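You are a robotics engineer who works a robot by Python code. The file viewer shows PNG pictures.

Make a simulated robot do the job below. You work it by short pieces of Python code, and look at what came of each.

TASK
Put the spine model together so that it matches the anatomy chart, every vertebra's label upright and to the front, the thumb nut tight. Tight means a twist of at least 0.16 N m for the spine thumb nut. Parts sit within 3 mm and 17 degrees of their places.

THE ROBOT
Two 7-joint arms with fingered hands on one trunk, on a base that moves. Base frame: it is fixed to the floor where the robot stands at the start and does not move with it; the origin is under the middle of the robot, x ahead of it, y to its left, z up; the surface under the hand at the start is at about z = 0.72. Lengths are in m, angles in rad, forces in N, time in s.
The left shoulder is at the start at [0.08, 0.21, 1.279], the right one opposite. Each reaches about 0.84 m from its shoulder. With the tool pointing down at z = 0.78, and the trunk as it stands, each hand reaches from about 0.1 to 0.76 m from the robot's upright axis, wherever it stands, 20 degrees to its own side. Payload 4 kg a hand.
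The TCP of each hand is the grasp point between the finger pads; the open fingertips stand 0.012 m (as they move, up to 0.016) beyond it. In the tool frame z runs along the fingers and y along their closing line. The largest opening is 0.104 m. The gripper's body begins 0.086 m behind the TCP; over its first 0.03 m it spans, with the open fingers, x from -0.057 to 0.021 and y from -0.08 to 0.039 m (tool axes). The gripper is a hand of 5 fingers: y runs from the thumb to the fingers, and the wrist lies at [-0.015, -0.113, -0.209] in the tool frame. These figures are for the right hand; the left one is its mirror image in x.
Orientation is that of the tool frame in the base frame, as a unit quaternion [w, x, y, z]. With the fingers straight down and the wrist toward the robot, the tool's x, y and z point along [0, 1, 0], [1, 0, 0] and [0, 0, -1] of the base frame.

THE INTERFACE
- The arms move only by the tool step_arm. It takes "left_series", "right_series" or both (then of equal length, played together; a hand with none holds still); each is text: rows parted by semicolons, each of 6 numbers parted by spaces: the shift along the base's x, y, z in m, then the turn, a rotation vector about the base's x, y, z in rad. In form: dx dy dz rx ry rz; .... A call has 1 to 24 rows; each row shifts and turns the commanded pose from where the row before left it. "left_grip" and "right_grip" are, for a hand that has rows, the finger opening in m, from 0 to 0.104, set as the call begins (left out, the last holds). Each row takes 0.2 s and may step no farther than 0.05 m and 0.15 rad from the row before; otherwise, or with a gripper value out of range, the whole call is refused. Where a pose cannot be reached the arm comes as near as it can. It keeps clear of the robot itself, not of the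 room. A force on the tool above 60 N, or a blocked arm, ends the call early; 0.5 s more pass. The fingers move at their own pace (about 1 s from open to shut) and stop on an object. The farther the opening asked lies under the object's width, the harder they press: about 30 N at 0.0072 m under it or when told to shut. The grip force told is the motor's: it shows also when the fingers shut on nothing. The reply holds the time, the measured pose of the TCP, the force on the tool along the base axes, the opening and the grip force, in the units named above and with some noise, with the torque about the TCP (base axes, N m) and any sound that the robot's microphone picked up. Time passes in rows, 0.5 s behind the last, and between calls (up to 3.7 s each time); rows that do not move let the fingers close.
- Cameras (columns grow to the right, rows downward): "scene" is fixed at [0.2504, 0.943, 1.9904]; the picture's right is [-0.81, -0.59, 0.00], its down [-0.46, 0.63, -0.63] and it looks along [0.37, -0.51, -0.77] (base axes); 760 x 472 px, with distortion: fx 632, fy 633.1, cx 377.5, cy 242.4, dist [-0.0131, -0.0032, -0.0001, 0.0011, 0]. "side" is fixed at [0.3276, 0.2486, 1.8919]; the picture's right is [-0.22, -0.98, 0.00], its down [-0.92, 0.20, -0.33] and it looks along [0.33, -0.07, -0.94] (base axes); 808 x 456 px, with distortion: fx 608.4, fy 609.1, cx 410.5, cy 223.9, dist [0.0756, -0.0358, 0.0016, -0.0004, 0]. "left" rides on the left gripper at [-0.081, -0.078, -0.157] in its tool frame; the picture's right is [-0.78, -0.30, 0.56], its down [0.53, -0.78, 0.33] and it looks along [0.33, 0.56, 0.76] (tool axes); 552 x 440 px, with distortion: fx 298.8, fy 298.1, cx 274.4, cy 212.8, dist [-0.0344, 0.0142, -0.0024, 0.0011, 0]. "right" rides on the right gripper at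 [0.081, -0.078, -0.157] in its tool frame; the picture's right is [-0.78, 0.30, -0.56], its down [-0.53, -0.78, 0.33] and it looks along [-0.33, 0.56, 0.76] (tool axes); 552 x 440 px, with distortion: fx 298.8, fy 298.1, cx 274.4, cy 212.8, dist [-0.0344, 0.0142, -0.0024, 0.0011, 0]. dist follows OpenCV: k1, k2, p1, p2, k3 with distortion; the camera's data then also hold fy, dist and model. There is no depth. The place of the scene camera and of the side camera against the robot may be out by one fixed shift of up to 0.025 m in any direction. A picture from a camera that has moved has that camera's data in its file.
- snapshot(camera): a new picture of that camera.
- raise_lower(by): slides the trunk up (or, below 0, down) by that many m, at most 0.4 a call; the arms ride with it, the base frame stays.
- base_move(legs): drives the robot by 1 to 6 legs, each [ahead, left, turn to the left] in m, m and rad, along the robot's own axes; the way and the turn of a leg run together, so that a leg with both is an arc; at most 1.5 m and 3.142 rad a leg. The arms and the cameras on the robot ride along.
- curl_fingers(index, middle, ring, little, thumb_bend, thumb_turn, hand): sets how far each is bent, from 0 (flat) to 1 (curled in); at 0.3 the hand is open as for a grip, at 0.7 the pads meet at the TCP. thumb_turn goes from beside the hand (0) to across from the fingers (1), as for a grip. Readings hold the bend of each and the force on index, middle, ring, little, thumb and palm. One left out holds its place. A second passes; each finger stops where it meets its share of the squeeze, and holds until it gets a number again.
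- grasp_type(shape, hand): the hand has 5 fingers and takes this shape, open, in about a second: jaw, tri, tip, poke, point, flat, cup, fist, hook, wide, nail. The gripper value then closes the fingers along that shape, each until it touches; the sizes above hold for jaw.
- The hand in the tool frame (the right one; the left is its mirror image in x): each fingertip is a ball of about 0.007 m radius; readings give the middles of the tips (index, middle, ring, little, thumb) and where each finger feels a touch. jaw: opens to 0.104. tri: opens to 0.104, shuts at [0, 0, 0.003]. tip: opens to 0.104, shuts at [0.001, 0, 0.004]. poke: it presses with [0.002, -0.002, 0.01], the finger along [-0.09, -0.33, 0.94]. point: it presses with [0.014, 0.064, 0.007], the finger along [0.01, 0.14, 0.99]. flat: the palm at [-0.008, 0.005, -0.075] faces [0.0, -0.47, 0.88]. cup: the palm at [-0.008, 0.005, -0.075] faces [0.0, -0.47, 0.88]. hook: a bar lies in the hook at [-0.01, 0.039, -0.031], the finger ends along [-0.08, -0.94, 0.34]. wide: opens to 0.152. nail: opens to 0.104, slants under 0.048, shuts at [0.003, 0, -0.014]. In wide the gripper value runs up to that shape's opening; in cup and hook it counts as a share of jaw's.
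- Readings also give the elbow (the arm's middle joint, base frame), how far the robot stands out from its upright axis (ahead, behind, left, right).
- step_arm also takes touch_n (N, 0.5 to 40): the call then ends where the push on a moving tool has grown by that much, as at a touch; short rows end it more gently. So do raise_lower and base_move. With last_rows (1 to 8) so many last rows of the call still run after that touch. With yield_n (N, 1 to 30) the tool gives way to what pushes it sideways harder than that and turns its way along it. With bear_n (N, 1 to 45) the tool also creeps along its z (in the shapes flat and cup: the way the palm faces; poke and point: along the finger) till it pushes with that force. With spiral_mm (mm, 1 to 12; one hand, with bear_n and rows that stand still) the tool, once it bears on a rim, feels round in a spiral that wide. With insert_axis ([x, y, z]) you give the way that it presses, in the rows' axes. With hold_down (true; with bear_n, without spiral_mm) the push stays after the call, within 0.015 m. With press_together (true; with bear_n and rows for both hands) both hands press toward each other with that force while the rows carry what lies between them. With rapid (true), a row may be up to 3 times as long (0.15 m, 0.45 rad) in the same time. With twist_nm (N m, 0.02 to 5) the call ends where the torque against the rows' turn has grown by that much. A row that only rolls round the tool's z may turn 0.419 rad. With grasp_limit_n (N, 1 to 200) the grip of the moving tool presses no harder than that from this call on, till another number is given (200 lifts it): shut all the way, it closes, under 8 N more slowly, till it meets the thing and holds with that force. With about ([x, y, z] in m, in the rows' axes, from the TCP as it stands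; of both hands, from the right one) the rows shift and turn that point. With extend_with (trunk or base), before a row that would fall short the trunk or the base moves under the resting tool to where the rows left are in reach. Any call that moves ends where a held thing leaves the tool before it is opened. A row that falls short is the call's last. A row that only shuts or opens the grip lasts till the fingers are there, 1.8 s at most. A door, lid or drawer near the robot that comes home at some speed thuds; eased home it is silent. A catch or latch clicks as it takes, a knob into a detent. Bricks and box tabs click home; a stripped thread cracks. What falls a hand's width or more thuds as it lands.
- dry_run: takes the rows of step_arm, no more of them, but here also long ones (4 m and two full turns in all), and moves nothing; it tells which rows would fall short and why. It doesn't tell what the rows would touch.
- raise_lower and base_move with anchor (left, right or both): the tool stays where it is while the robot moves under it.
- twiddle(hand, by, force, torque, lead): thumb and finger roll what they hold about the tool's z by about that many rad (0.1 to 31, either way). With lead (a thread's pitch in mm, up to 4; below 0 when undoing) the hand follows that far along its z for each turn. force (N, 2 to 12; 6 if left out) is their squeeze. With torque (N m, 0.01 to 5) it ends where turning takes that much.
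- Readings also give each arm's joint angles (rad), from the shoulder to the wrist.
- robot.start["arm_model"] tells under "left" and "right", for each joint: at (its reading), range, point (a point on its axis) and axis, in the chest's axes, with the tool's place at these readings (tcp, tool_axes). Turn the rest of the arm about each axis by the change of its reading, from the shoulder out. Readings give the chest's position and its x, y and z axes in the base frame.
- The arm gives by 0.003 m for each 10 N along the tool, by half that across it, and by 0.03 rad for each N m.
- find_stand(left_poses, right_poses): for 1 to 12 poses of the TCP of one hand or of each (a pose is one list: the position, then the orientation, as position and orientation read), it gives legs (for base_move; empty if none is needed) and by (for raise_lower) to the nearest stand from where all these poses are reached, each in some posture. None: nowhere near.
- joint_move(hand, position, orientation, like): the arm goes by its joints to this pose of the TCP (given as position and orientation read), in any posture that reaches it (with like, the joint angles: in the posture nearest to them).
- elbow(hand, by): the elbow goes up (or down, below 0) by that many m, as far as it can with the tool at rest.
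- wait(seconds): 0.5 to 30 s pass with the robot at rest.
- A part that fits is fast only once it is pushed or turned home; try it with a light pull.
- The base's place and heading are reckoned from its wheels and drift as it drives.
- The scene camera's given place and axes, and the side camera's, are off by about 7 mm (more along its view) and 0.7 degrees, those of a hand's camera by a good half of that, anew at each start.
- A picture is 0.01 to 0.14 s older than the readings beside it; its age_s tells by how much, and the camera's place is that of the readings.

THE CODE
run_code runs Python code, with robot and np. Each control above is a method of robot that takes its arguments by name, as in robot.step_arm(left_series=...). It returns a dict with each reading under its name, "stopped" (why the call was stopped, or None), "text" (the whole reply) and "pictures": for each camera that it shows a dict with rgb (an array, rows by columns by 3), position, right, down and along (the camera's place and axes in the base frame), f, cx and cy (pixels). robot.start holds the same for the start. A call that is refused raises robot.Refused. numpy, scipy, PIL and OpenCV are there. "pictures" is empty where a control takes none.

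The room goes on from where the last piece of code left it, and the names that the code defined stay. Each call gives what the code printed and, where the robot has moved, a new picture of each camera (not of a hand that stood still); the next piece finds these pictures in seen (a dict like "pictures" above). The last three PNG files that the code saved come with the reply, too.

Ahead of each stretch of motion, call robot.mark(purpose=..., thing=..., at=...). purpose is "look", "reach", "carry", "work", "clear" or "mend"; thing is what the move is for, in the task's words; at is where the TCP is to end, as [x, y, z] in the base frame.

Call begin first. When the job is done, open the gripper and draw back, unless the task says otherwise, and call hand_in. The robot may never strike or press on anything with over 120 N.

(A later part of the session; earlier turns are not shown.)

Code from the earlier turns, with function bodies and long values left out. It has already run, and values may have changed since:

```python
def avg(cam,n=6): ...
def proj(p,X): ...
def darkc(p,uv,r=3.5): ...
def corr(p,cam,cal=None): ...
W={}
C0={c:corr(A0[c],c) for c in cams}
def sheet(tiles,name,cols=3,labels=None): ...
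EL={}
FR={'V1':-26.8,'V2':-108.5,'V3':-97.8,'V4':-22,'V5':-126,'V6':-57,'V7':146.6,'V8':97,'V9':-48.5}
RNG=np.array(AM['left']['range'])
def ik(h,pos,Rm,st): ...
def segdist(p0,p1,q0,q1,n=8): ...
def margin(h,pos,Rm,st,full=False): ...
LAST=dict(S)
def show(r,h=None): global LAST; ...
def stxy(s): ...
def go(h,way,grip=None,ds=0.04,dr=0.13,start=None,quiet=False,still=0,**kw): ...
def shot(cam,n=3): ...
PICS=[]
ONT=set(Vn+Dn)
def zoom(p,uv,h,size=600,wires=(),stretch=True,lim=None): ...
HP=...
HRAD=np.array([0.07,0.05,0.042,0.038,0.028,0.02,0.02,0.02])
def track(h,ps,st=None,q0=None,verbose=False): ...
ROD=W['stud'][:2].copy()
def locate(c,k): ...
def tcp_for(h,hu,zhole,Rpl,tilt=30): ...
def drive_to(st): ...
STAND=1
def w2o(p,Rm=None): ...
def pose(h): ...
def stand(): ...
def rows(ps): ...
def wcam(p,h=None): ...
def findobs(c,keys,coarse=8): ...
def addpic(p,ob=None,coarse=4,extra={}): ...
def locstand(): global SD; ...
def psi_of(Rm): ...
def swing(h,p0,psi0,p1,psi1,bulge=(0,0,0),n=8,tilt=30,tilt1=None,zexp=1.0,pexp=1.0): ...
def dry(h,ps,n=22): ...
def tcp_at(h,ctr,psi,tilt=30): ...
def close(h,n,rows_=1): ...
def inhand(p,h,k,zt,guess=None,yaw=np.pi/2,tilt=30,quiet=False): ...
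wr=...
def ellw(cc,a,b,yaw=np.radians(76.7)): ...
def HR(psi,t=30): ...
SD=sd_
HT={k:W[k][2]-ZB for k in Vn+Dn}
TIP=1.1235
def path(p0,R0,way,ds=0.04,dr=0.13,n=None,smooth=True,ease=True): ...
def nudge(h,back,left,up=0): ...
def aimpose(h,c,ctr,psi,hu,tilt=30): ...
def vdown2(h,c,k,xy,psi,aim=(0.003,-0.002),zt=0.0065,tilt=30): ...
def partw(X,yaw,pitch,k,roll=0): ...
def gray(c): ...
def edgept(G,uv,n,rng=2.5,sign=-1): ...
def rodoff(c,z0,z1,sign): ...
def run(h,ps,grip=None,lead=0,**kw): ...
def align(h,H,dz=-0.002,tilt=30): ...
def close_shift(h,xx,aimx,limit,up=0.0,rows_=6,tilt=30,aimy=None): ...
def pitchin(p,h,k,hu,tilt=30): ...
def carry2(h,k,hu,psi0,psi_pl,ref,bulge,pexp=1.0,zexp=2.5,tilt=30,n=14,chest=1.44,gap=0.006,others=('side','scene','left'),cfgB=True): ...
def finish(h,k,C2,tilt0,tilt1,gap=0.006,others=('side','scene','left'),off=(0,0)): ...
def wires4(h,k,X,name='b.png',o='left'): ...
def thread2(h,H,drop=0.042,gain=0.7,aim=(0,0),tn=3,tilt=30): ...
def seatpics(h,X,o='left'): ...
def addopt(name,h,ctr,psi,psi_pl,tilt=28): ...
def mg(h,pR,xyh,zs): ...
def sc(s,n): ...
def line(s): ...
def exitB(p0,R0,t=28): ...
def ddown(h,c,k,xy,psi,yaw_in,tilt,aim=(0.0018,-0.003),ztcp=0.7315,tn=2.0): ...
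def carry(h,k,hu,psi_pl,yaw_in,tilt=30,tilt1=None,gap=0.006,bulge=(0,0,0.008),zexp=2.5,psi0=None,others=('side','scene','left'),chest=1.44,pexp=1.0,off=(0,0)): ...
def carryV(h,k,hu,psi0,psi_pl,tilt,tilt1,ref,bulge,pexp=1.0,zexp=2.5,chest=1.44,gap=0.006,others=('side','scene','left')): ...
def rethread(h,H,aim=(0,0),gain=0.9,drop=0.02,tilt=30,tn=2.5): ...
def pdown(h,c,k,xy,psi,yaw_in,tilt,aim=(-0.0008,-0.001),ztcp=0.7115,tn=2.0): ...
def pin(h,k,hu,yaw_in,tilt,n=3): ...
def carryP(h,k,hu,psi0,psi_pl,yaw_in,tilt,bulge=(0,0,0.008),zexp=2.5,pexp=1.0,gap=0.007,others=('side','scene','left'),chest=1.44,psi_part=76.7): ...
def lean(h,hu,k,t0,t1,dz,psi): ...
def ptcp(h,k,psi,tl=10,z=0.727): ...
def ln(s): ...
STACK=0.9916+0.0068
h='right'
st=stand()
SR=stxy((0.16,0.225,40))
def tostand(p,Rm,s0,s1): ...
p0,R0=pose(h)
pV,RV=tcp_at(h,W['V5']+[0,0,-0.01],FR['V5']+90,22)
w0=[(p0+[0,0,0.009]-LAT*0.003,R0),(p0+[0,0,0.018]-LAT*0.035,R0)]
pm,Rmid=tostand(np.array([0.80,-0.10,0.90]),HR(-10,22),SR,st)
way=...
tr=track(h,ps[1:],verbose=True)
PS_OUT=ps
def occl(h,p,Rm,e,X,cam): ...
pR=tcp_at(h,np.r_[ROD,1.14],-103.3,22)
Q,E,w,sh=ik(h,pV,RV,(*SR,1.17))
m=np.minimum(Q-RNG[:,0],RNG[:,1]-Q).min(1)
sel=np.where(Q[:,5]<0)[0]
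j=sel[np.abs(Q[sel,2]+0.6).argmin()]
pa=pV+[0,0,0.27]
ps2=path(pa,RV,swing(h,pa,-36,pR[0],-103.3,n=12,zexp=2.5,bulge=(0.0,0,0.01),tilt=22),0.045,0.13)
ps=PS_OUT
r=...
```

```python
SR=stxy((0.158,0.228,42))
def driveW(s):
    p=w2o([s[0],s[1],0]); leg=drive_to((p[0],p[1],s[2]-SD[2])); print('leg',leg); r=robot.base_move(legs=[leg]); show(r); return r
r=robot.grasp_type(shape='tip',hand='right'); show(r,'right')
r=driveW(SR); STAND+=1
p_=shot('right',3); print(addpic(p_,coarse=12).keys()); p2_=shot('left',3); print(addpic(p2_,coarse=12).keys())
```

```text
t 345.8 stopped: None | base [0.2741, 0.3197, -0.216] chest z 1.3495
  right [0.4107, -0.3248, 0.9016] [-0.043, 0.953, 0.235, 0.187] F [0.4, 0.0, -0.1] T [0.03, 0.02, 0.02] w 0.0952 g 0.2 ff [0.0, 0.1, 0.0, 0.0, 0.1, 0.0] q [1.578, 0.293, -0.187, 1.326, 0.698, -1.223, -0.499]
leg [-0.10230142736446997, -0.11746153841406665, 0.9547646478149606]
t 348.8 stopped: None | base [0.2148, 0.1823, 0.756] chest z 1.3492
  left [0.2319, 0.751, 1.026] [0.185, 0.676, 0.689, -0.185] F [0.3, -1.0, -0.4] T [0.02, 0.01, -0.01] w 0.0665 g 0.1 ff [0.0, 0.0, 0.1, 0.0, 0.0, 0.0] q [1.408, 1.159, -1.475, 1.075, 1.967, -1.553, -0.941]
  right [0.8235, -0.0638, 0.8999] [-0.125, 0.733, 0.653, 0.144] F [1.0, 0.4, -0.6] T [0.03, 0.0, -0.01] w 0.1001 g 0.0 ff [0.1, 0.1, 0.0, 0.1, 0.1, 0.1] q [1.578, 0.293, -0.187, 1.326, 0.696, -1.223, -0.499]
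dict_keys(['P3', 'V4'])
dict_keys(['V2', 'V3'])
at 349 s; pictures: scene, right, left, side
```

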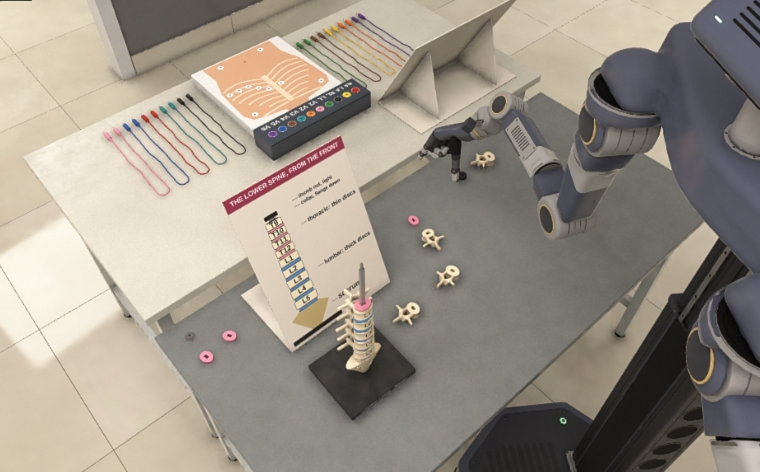

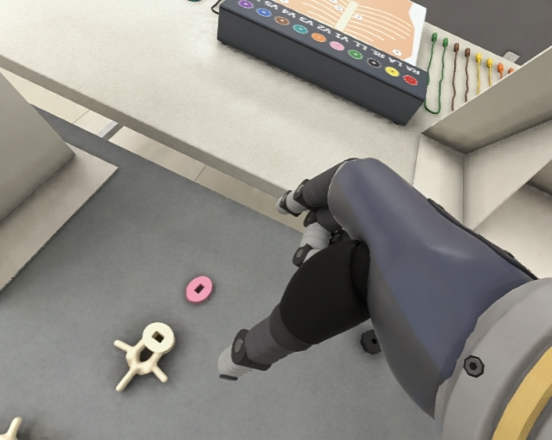

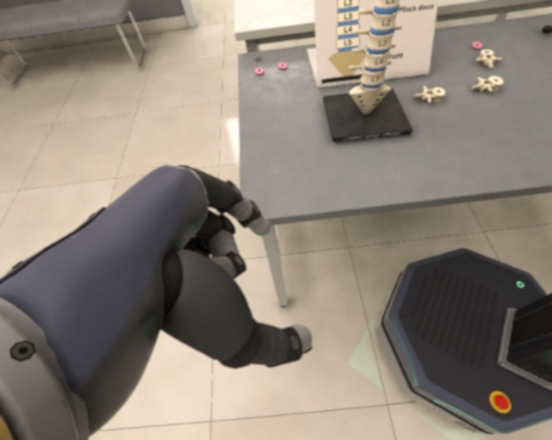

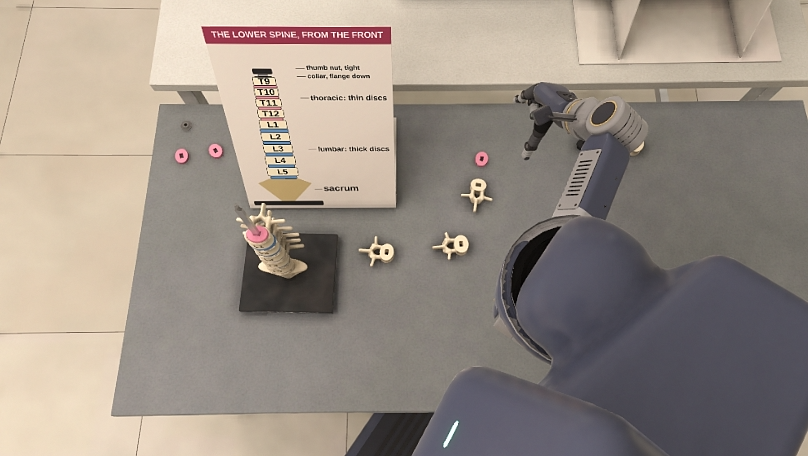

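```python
c=locstand(); st=stand(); print(st,np.degrees(st[2]))
for P_ in PICS[-2:]:
    ob=findobs(P_['c'],ONT,3); P_['obs'].update(ob); print(P_['cam'],list(P_['obs']))
c=locstand(); st=stand(); print(st,np.degrees(st[2]))
h='right'; TL=20; pV,RV=tcp_at(h,W['V5']+[0,0,-0.01],FR['V5']+90,TL); ph=pV+[0,0,0.034]
for z in (1.12,1.15,1.18,1.2): print(z,margin(h,pV,RV,(*st[:3],z),True))
for z in (1.38,1.44): print(z,margin(h,*tcp_at(h,np.r_[ROD,1.14],-103.3,TL+2),(*st[:3],z),True))
p0,R0=pose(h); zc=1.15; dz=st[3]-zc
way=swing(h,p0,psi_of(R0),ph+[0,0,dz],FR['V5']+90,n=6,tilt=22,tilt1=TL); ps=path(p0,R0,way,0.04,0.13); tr=track(h,ps[1:]); print(len(ps),tr); print(dry(h,ps+[(pV+[0,0,dz],RV)]))
print(LAST['trunk travel left (down, up)'])
```

```text
drift [ 0.0013 -0.005  -0.0095] last pic [-0.0002 -0.0003  0.     -0.0004  0.0003 -0.0011] ['V2', 'V3'] rms 0.31
(np.float64(0.2138930239805326), np.float64(0.18171843023634415), np.float64(0.7464740010251186), 1.3492) 42.769809774983585
right ['P3', 'V4']
left ['V2', 'V3']
drift [ 0.0013 -0.005  -0.0096] last pic [-0.0002 -0.0003  0.     -0.0004  0.0003 -0.0011] ['V2', 'V3'] rms 0.32
(np.float64(0.21390263269556972), np.float64(0.1817365940400741), np.float64(0.7464389570570805), 1.3492) 42.76780190351761
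1.12 (np.float64(0.5313704437549571), array([ 1.3361,  1.159 ,  1.5735,  0.8437, -0.5038, -1.175 , -0.9894]), array([ 0.6541, -0.0551,  1.    ]))
1.15 (np.float64(0.49378833095774266), array([ 1.3737,  1.1122,  1.5774,  0.7572, -0.4764, -1.107 , -1.0077]), array([ 0.6441, -0.0605,  1.0173]))
1.18 (np.float64(0.4001885036651873), array([ 1.4568,  0.9365,  1.1556,  0.6502, -0.1283, -1.0693, -0.8755]), array([ 0.606 , -0.0594,  0.9957]))
1.2 (np.float64(0.31339035234489243), array([ 1.5537,  0.8599,  0.8354,  0.5634,  0.1091, -1.0058, -0.8042]), array([ 0.5763, -0.0664,  0.9941]))
1.38 (np.float64(0.32325797149277746), array([-0.8987,  1.6351,  1.8925,  1.0013, -2.4564, -1.6839,  2.6553]), array([0.3734, 0.378 , 1.4056]))
1.44 (np.float64(0.3219141958199405), array([-0.8975,  1.4301,  1.76  ,  0.9432, -2.2178, -1.6852,  2.6606]), array([0.3732, 0.3765, 1.4016]))
11 ('margin 0.27 jump 0.20', array([ 1.56,  0.82,  0.54,  0.85,  0.25, -1.24, -0.57]), 'rod,chart,table', array([0.379, 0.234, 0.181]))
every row is in reach
[-0.724, 0.116]
at 349 s; pictures: scene, side
```

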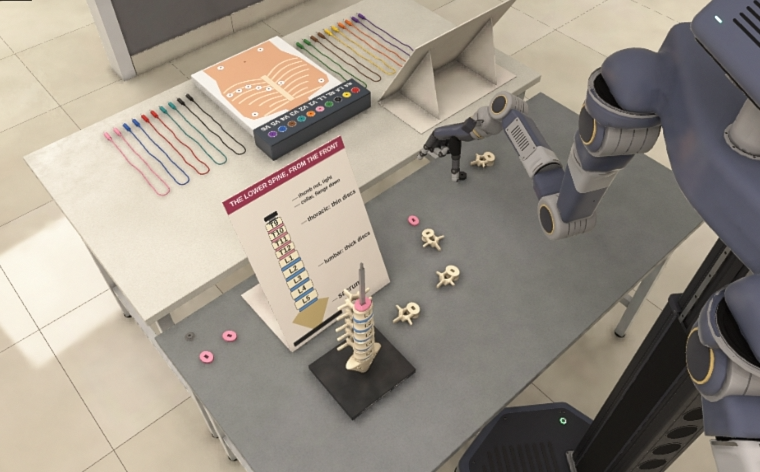

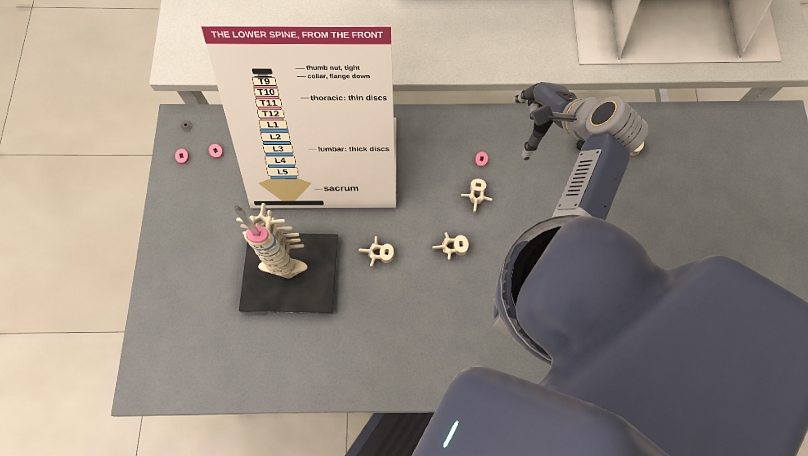

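```python
zc=1.17; dz=st[3]-zc
way=swing(h,p0,psi_of(R0),ph+[0,0,dz],FR['V5']+90,n=6,tilt=22,tilt1=TL)
r=go(h,way,grip=0.058)
if not r['stopped']:
    r=robot.raise_lower(by=float(ph[2]-pose(h)[0][2])); show(r,h)
    p_=shot(h,3); print(addpic(p_,coarse=6).keys()); p2_=shot('left',3); print(addpic(p2_).keys()); PICS[-1],PICS[-2]=PICS[-2],PICS[-1]; c=locstand(); x,x2=locate(c,'V5')
    sheet([zoom(c,proj(c,W['V5'])[0],60)],'a.png',1)
```

```text
t 352.0 stopped: None | base [0.2148, 0.1824, 0.756] chest z 1.3485
  right [0.8115, -0.336, 0.9511] [-0.081, 0.875, 0.452, 0.156] F [-0.1, -0.2, 0.5] T [0.02, 0.0, 0.02] w 0.0588 g 0.0 ff [0.0, 0.0, 0.1, 0.0, 0.0, 0.0] q [1.684, 0.792, 0.26, 0.785, 0.435, -1.155, -0.513]
t 354.7 stopped: None | base [0.2148, 0.1824, 0.756] chest z 1.1655
  right [0.8122, -0.3371, 0.7679] [-0.081, 0.875, 0.452, 0.156] F [0.2, -0.2, -0.1] T [-0.04, -0.03, 0.01] w 0.0588 g 0.1 ff [0.1, 0.0, 0.0, 0.1, 0.1, 0.1] q [1.681, 0.794, 0.267, 0.785, 0.429, -1.157, -0.515]
dict_keys(['V5'])
dict_keys([])
drift [ 0.0022 -0.0037 -0.0132] last pic [-0.0003  0.0008 -0.0003  0.0006  0.0003  0.0001] ['V5'] rms 0.44
V5 hole (0.8027 -0.3412) 11.4 x 7.4 yaw -33.5 | ell (0.8027 -0.3412) 38.8 x 30.2 yaw -34.6 map [ 0.8027 -0.3411  0.7406]
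at 355 s; pictures: scene, right, left, side, a.png
```

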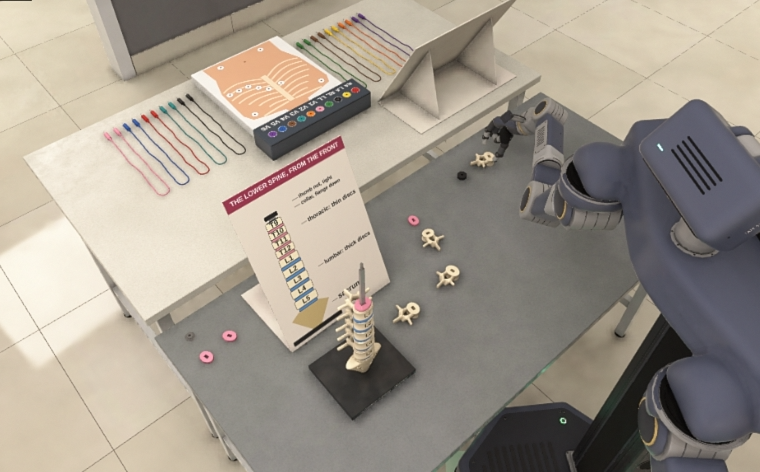

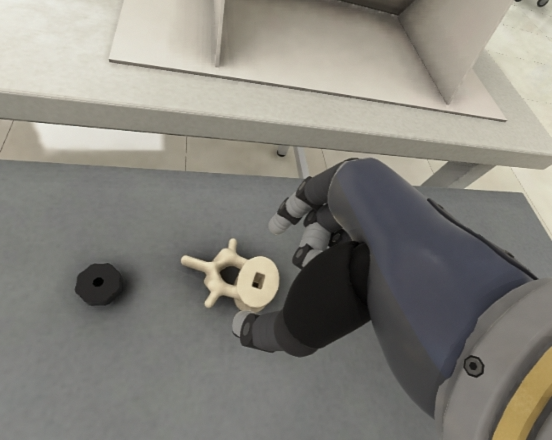

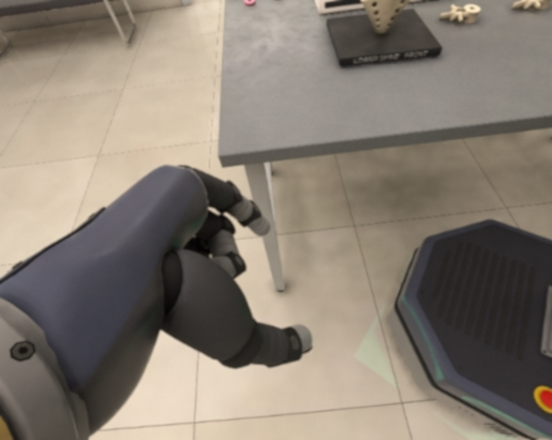

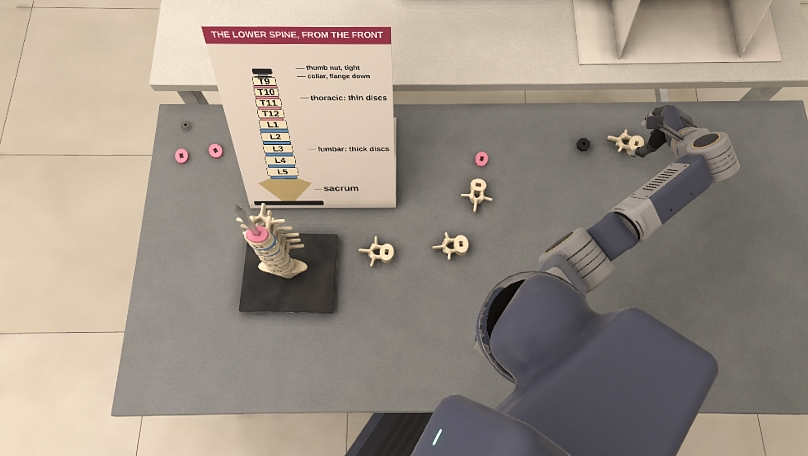

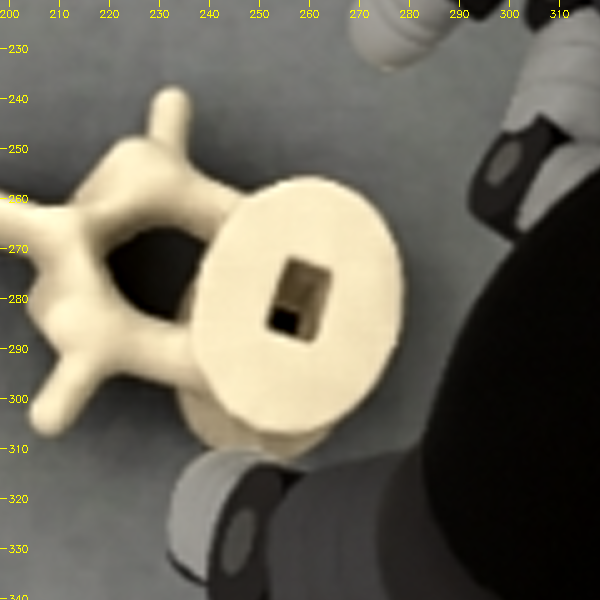

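```python
EL['V5'][2:4]=[0.0195,0.0152]
r,pa_,xx,zt=vdown2('right',c,'V5',(x+x2)/2,-34.2,aim=(0.0021,-0.003),zt=0.0058,tilt=TL)
sheet([zoom(pa_,(260,275),75)],'a.png',1)
```

```text
t 356.6 stopped: None | base [0.2148, 0.1824, 0.756] chest z 1.1655
  right [0.8122, -0.3395, 0.7333] [-0.082, 0.868, 0.464, 0.154] F [-1.0, -0.3, 0.5] T [0.01, -0.04, -0.01] w 0.0588 g 0.0 ff [0.1, 0.0, 0.0, 0.0, 0.1, 0.0] q [1.703, 0.819, 0.278, 0.634, 0.461, -1.068, -0.625]
target [ 0.8044 -0.3456  0.7352] at [ 0.8044 -0.3449  0.7333]
in hand: hole (-0.0026 -0.0034) 11.4 x 7.5 yaw 90.7 | ell (-0.0026 -0.0034) 38.7 x 30.0 yaw 90.4 (39.0 x 30.4)
at 357 s; pictures: scene, right, side, a.png
```

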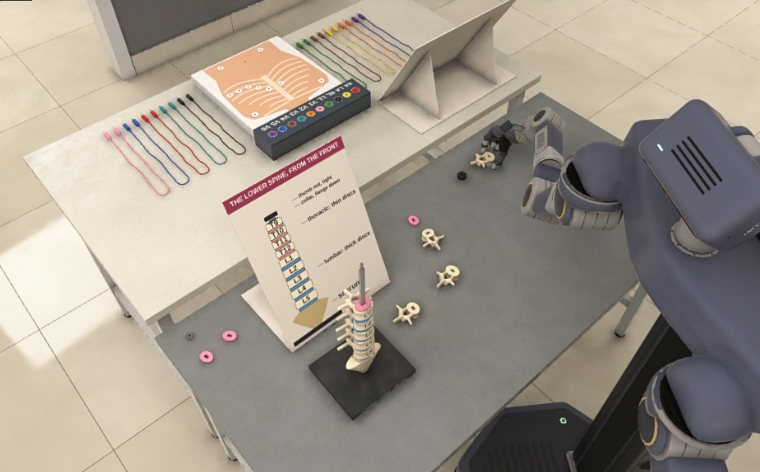

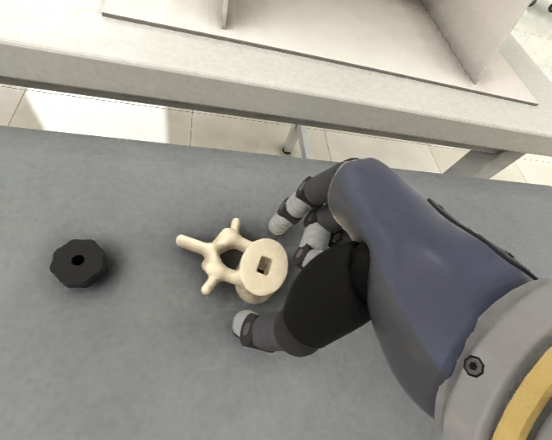

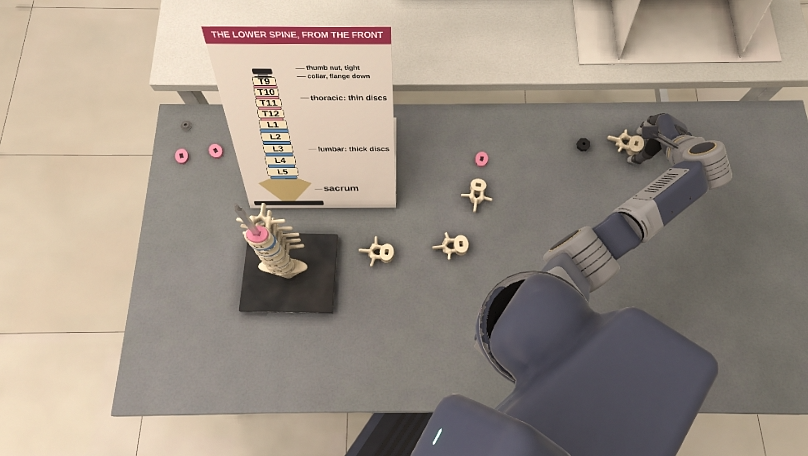

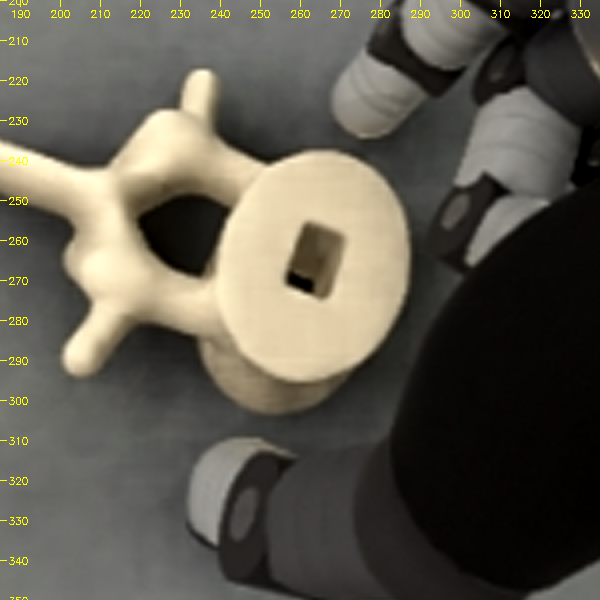

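```python
h='right'; k='V5'
r=close(h,7,6)
zt=W[k][2]-r['right_position'][2]; pb_=shot(h,3); x,x2=inhand(pb_,h,k,zt,tilt=TL); hu=np.r_[(x+x2)[:2]/2,zt]; print(zt,pitchin(pb_,h,k,hu,TL)); PB_T12=pb_
if abs(hu[0]+0.0021)<0.0014:
    robot.mark(purpose='carry',thing='vertebra T12',at=[float(v) for v in tcp_for(h,hu,STACK+HT[k],HR(-103.3,TL),TL)])
    r=robot.raise_lower(by=0.02); show(r,h); pc2=shot(h,3); x,x2=inhand(pc2,h,k,zt,tilt=TL); hu=np.r_[(x+x2)[:2]/2,zt]; print(pitchin(pc2,h,k,hu,TL))
    sheet([zoom(pb_,(240,270),75),zoom(pc2,(240,270),75)],'a.png',2)
pa,Ra=pose(h); dz=1.44-LAST['chest position'][2]; pb=tcp_for(h,hu,TIP+0.006+HT[k],HR(-103.3,TL+2),TL+2)
for bl,pe in [((0.08,-0.03,0.01),1.0),((0.08,-0.03,0.01),1.8)]:
    ps2=path(pa,Ra,swing(h,pa,psi_of(Ra),pb-[0,0,dz],-103.3,n=12,zexp=2.5,bulge=bl,tilt=TL,tilt1=TL+2,pexp=pe),0.043,0.13); print(len(ps2)); print(dry(h,ps2))
    print(track(h,[(p+[0,0,dz],R_) for p,R_ in ps2[1:]],(*stand()[:3],1.44),verbose=pe>1))
```

```text
t 359.1 stopped: None | base [0.2148, 0.1824, 0.756] chest z 1.1655
  right [0.8123, -0.3394, 0.7333] [-0.082, 0.868, 0.464, 0.154] F [-0.1, -0.4, -0.7] T [0.03, 0.0, 0.02] w 0.0324 g 7.0 ff [6.5, 0.0, 0.1, 0.0, 6.7, 0.0] q [1.703, 0.819, 0.276, 0.634, 0.461, -1.068, -0.625]
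   right_touch [[0.0015, 0.0186, 0.0041], None, None, None, [0.0013, -0.0207, 0.003]]
in hand: hole (-0.0026 -0.0024) 11.4 x 7.5 yaw 91.4 | ell (-0.0027 -0.0024) 38.4 x 30.1 yaw 89.6 (39.0 x 30.4)
0.007329832411368642 [-0.8 -1.6 -1.2  3.7  3.6  3.7 -1.2 -1.  -0.7 -0.8 -0.8]
t 360.1 stopped: None | base [0.2148, 0.1824, 0.756] chest z 1.1853
  right [0.8114, -0.3404, 0.7553] [-0.081, 0.869, 0.464, 0.153] F [-0.5, -0.9, -0.4] T [0.02, 0.03, 0.0] w 0.0323 g 7.0 ff [6.6, 0.1, 0.1, 0.0, 6.6, 0.0] q [1.705, 0.82, 0.271, 0.63, 0.466, -1.065, -0.625]
   right_touch [[0.0005, 0.0175, 0.0053], None, None, None, [0.001, -0.0205, 0.0033]]
in hand: hole (-0.0030 -0.0023) 11.4 x 7.5 yaw 91.4 | ell (-0.0030 -0.0024) 38.4 x 30.0 yaw 88.2 (39.0 x 30.4)
[ 0.4  3.6 -0.9  3.6  0.8  3.8 -2.  -1.5 -1.1 -1.  -1.1]
23
every row is in reach
('margin 0.00 jump 0.23', array([-0.9 ,  1.21,  1.32,  0.96, -1.8 , -1.89,  2.56]), 'rod,chart,table', array([0.022, 0.141, 0.295]))
23
every row is in reach
[ 0.807 -0.335  1.015] [ 1.64  0.78  0.36  0.74  0.39 -1.11 -0.6 ] [ 0.54 -0.07  1.21] [0.448 0.408 0.294]
[ 0.815 -0.311  1.026] [ 1.52  0.73  0.49  0.88  0.31 -1.17 -0.55] [ 0.55 -0.04  1.2 ] [0.42  0.385 0.305]
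[ 0.826 -0.274  1.042] [ 1.43  0.63  0.44  1.07  0.32 -1.21 -0.42] [ 0.55 -0.01  1.19] [0.395 0.376 0.321]
[ 0.835 -0.236  1.057] [ 1.36  0.55  0.37  1.24  0.31 -1.23 -0.26] [0.53 0.01 1.17] [0.377 0.358 0.336]
[ 0.843 -0.197  1.071] [ 1.23  0.49  0.42  1.38  0.25 -1.26 -0.13] [0.53 0.03 1.17] [0.354 0.328 0.351]
[ 0.85  -0.158  1.085] [ 1.18  0.42  0.32  1.51  0.2  -1.27  0.05] [0.51 0.05 1.16] [0.348 0.29  0.364]
[ 0.855 -0.118  1.097] [ 1.02  0.37  0.36  1.62  0.1  -1.29  0.21] [0.5  0.07 1.15] [0.333 0.251 0.374]
[ 0.857 -0.077  1.107] [ 0.85  0.33  0.41  1.72 -0.01 -1.31  0.37] [0.49 0.08 1.15] [0.321 0.215 0.371]
[ 0.857 -0.036  1.117] [ 0.66  0.3   0.45  1.8  -0.14 -1.34  0.55] [0.49 0.1  1.15] [0.313 0.181 0.369]
[0.854 0.005 1.125] [ 0.47  0.28  0.48  1.85 -0.29 -1.39  0.74] [0.48 0.11 1.15] [0.299 0.154 0.367]
[0.849 0.046 1.132] [ 0.3   0.28  0.48  1.88 -0.44 -1.46  0.93] [0.47 0.12 1.15] [0.28  0.135 0.367]
[0.841 0.087 1.137] [ 0.15  0.3   0.46  1.89 -0.58 -1.54  1.12] [0.47 0.13 1.15] [0.255 0.129 0.368]
[0.83  0.127 1.141] [ 0.02  0.32  0.43  1.86 -0.72 -1.65  1.3 ] [0.47 0.14 1.15] [0.227 0.12  0.37 ]
[0.816 0.166 1.144] [-0.09  0.37  0.38  1.81 -0.83 -1.76  1.46] [0.47 0.15 1.15] [0.2   0.124 0.374]
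[0.8   0.205 1.146] [-0.3   0.44  0.48  1.74 -0.97 -1.83  1.59] [0.46 0.18 1.16] [0.172 0.142 0.382]
[0.782 0.243 1.147] [-0.45  0.53  0.56  1.65 -1.09 -1.89  1.73] [0.45 0.21 1.17] [0.148 0.168 0.392]
[0.762 0.28  1.148] [-0.63  0.65  0.71  1.54 -1.24 -1.91  1.85] [0.43 0.25 1.19] [0.109 0.196 0.412]
[0.74  0.316 1.147] [-0.79  0.8   0.91  1.42 -1.42 -1.88  1.99] [0.41 0.29 1.22] [0.072 0.225 0.426]
[0.718 0.351 1.147] [-0.88  0.96  1.08  1.27 -1.58 -1.86  2.17] [0.38 0.32 1.26] [0.04  0.255 0.426]
[0.694 0.386 1.146] [-0.91  1.11  1.23  1.11 -1.73 -1.85  2.37] [0.37 0.35 1.3 ] [0.024 0.285 0.425]
[0.679 0.407 1.145] [-0.91  1.2   1.33  1.   -1.82 -1.86  2.51] [0.37 0.36 1.33] [0.029 0.303 0.424]
[0.673 0.415 1.145] [-0.91  1.24  1.39  0.96 -1.86 -1.85  2.57] [0.37 0.36 1.34] [0.035 0.31  0.424]
('margin 0.10 jump 0.21', array([-0.91,  1.24,  1.39,  0.96, -1.86, -1.85,  2.57]), 'rod,chart,table', array([0.024, 0.12 , 0.294]))
at 360 s; pictures: scene, right, left, side, a.png
```

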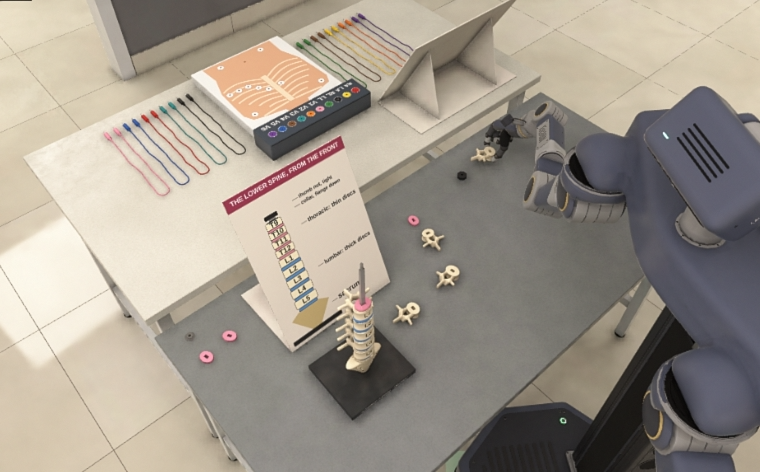

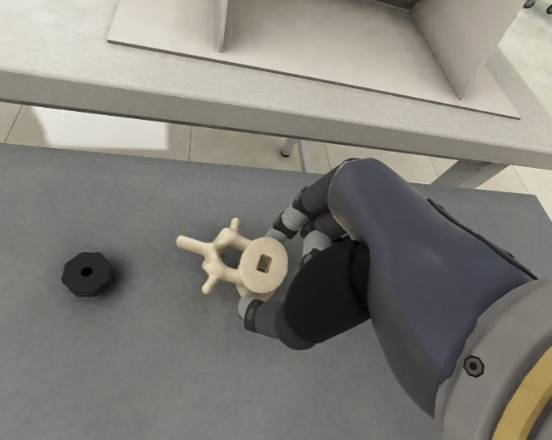

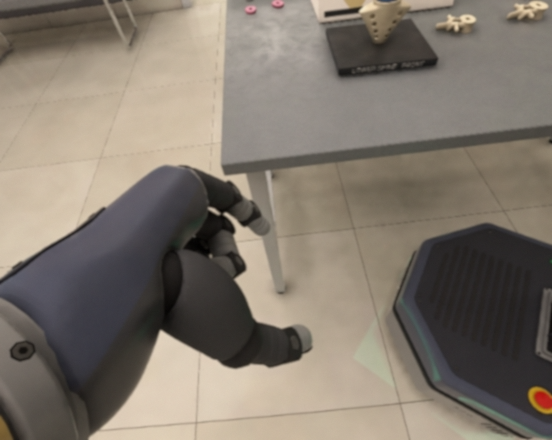

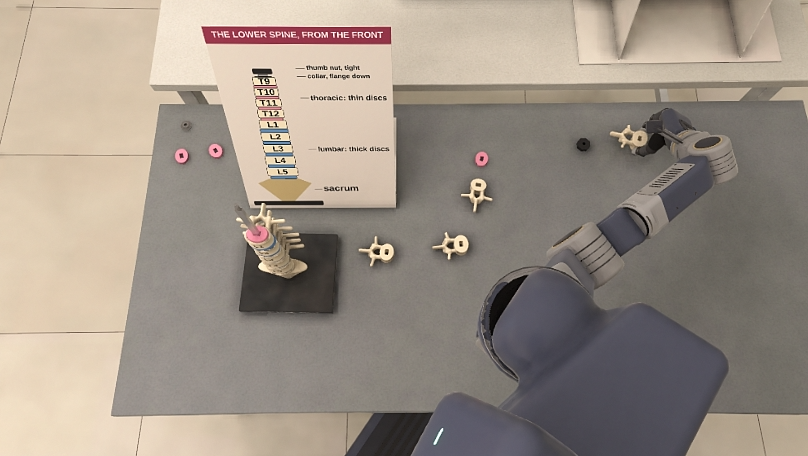

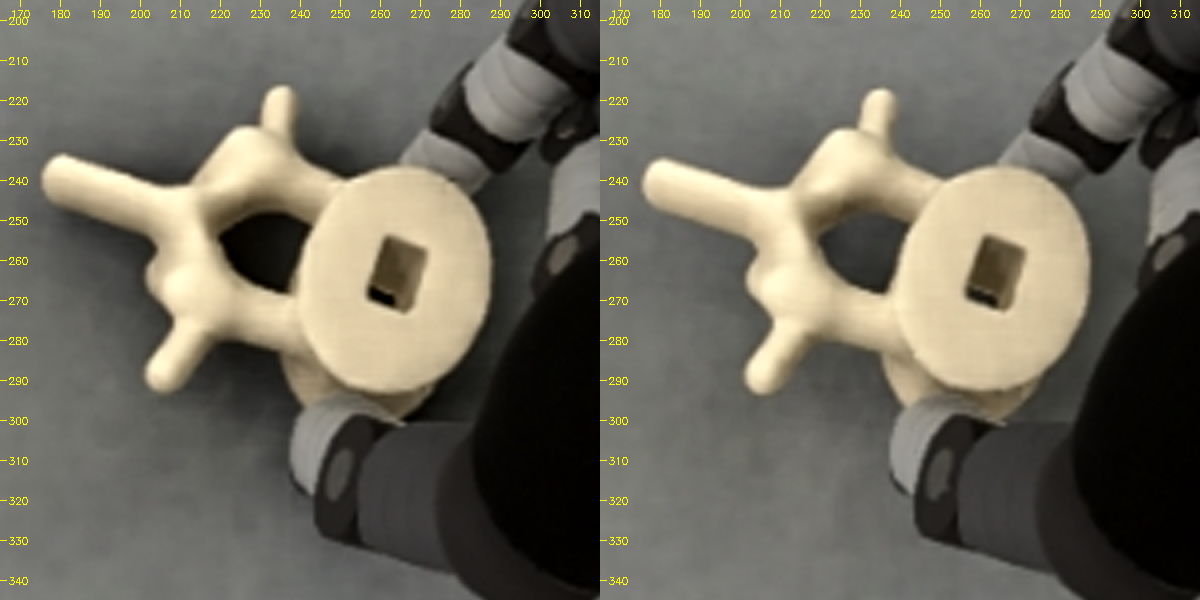

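```python
r=robot.raise_lower(by=float(1.44-LAST['chest position'][2])); show(r,h)
p_=shot(h,2); x,x2=inhand(p_,h,k,zt,guess=tuple(hu[:2]),tilt=TL); xx=(x+x2)/2; print(pitchin(p_,h,k,np.r_[xx[:2],zt],TL)); ONT.discard(k)
if not r['stopped'] and np.linalg.norm(xx[:2]-hu[:2])<0.0013:
    hu=np.r_[xx[:2],zt]; pa,Ra=pose(h); pb=tcp_for(h,hu,TIP+0.007+HT[k],HR(-103.3,TL+2),TL+2)
    ps2=path(pa,Ra,swing(h,pa,psi_of(Ra),pb,-103.3,n=12,zexp=2.5,bulge=(0.08,-0.03,0.01),tilt=TL,tilt1=TL+2,pexp=1.8),0.043,0.13)
    dd=np.array([np.linalg.norm(p[:2]-ROD) for p,_ in ps2]); m=np.abs(dd-0.07).argmin(); print(len(ps2),m,dd[m])
    r=run(h,ps2[:m+1]); print(r['right_elbow'])
    p_=shot(h,4); cr_=wcam(p_); x,x2=inhand(p_,h,k,zt,guess=tuple(hu[:2]),tilt=TL); print(pitchin(p_,h,k,np.r_[(x+x2)[:2]/2,zt],TL))
    sheet([zoom(cr_,proj(cr_,[*ROD,1.09])[0],50,wires=wr),zoom(p_,(240,270),75)],'a.png',2)
```

```text
t 363.7 stopped: None | base [0.2148, 0.1824, 0.756] chest z 1.4405
  right [0.8115, -0.3404, 1.0081] [-0.08, 0.868, 0.466, 0.153] F [0.2, -0.8, -1.1] T [0.01, -0.04, -0.01] w 0.0324 g 7.0 ff [6.5, 0.1, 0.1, 0.1, 6.4, 0.1] q [1.705, 0.822, 0.274, 0.621, 0.463, -1.061, -0.634]
   right_touch [[0.0002, 0.0173, 0.0048], None, None, None, [0.0008, -0.0204, 0.003]]
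in hand: hole (-0.0028 -0.0025) 11.5 x 7.4 yaw 92.3 | ell (-0.0028 -0.0026) 38.4 x 29.8 yaw 87.7 (39.0 x 30.4)
[-0.5  3.3  3.7  2.4  2.8  3.1 -1.9 -1.8 -1.5 -1.3 -1.6]
23 19 0.07753029629574736
t 368.8 stopped: None | base [0.2148, 0.1824, 0.756] chest z 1.4403
  right [0.7173, 0.3586, 1.1483] [0.006, 0.982, -0.026, 0.188] F [-0.5, 0.6, 0.0] T [0.0, 0.0, 0.02] w 0.0321 g 6.8 ff [6.3, 0.1, 0.0, 0.1, 6.2, 0.1] q [-0.764, 0.831, 0.796, 1.297, -1.37, -2.011, 2.157]
   right_touch [[-0.0001, 0.0164, 0.0045], None, None, None, [0.0012, -0.0212, 0.0029]]
[0.4149, 0.2982, 1.2284]
in hand: hole (-0.0037 -0.0027) 11.4 x 7.5 yaw 92.9 | ell (-0.0038 -0.0026) 38.3 x 29.8 yaw 89.1 (39.0 x 30.4)
[ 1.2 -2.2 -2.2 -2.3 -2.5 -0.2 -2.7 -1.6 -1.8 -1.9 -1.9]
at 369 s; pictures: scene, right, left, side, a.png
```

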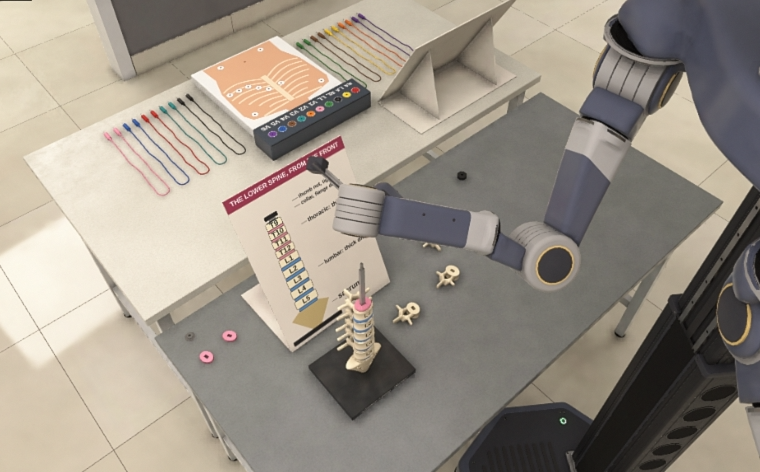

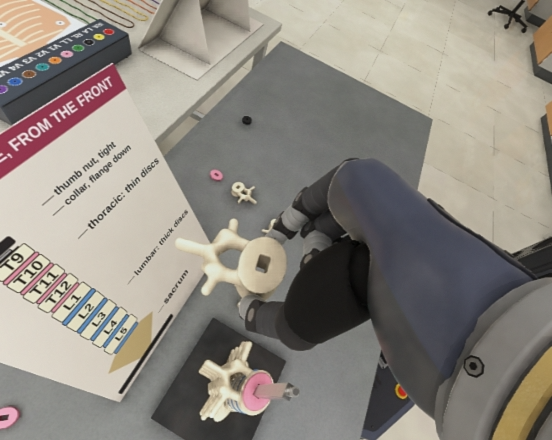

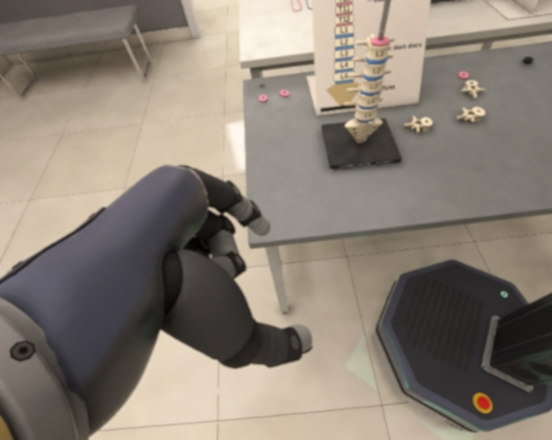

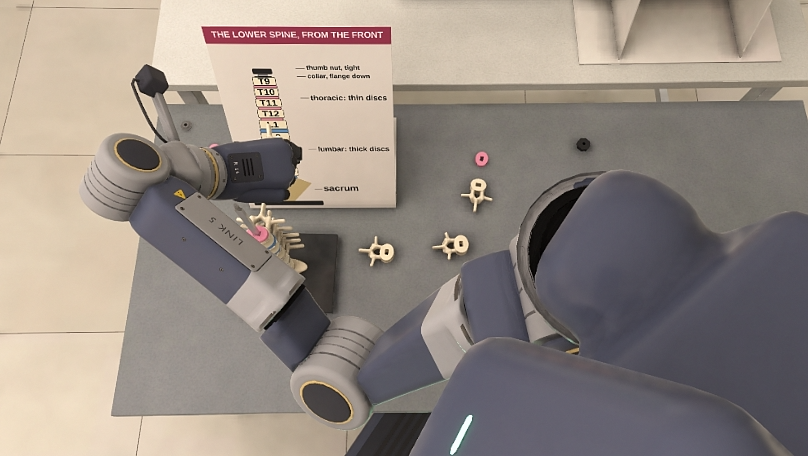

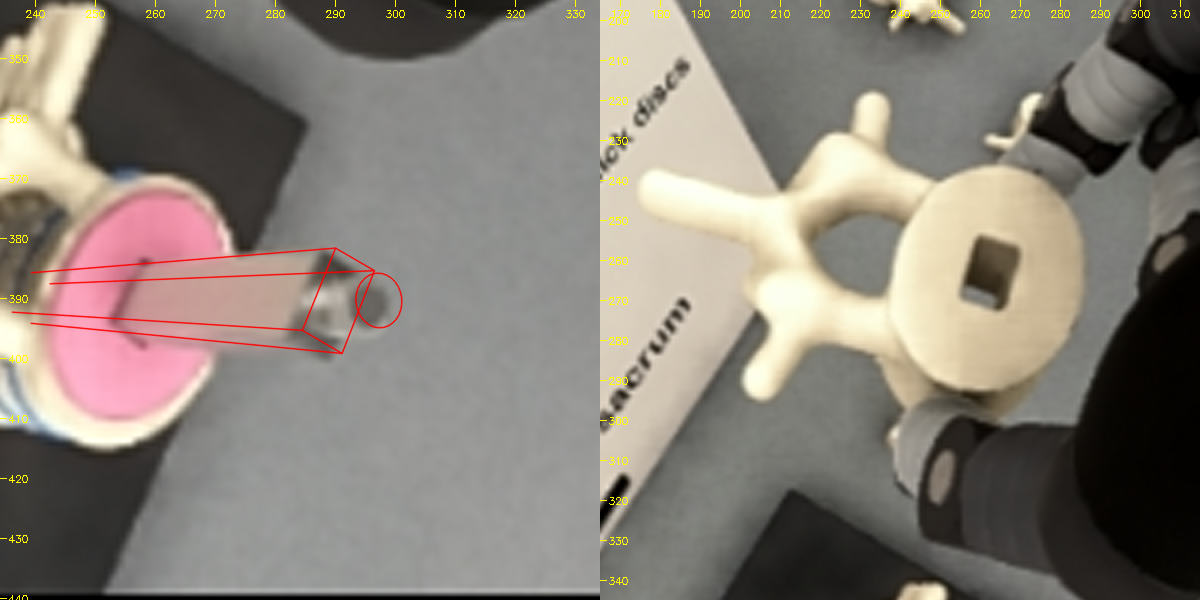

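```python
W['tip']=np.r_[ROD,TIP]
uv=darkc(p_,(296.2,391.2),3.5); print(uv)
ob=addpic(p_,coarse=3,extra={'tip':(np.array([296.2,391.0]),0.3)}); print(list(ob)); c=locstand(); print(proj(c,W['tip']))
xx=(x+x2)/2; C2=dict(ps=[pose(h)]+ps2[m+1:],hu=np.r_[xx[:2],zt],psp=-103.3-(np.degrees(x[4])-90)*0.7)
TL=23; H=finish(h,k,C2,20,TL,gap=0.007,others=('side','scene'))
p_=shot(h,3); cr_=wcam(p_); print(pitchin(p_,h,k,H['hu'],TL))
cs_=corr(avg('side',6),'side'); cc_=corr(avg('scene',6),'scene'); w_=partw(H['X'],76.7,0,k)+wr+[ellw([*ROD,STACK],0.0167,0.0132)]
sheet([zoom(cr_,(255,295),75,wires=w_),zoom(cs_,proj(cs_,H['X'])[0],35,wires=w_),zoom(cc_,proj(cc_,H['X'])[0],28,wires=w_)],'b.png',3)
```

```text
[295.5391 391.3766]
['P3', 'V4', 'tip']
drift [ 0.002  -0.004  -0.0135] last pic [-0.0006 -0.0005 -0.0004  0.0005  0.0025 -0.0015] ['P3', 'V4', 'tip'] rms 0.55
[[296.1739 390.9382]]
t 370.2 stopped: None | base [0.2148, 0.1824, 0.756] chest z 1.4395
  right [0.6718, 0.4182, 1.1472] [0.026, 0.971, -0.127, 0.199] F [0.5, 0.4, 0.0] T [0.0, -0.01, -0.01] w 0.0327 g 6.6 ff [6.7, 0.0, 0.0, 0.0, 6.7, 0.0] q [-0.862, 1.1, 1.089, 0.981, -1.599, -2.012, 2.562]
   right_touch [[0.0011, 0.0156, 0.0041], None, None, None, [0.0026, -0.022, 0.0039]]
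in hand (-0.0041 -0.0037) 11.7 x 7.9 yaw 89.9 e0.09 | by hand cam: back,left [0.1 0.3] z 1.1549 yaw off -2.6 ['V2', 'P3', 'V3', 'V4']
    side [2.3 3.9] score -0 e9.00
    scene [ 3.7 -1.9] score 12 e9.00
ALL back,left [0.1 0.3] z 1.1549
[ 0.1 -0.6 -0.6 -1.  -1.3 -1.7 -1.4 -0.8 -0.8 -0.6 -0.6]
at 370 s; pictures: scene, right, side, a.png, b.png
```

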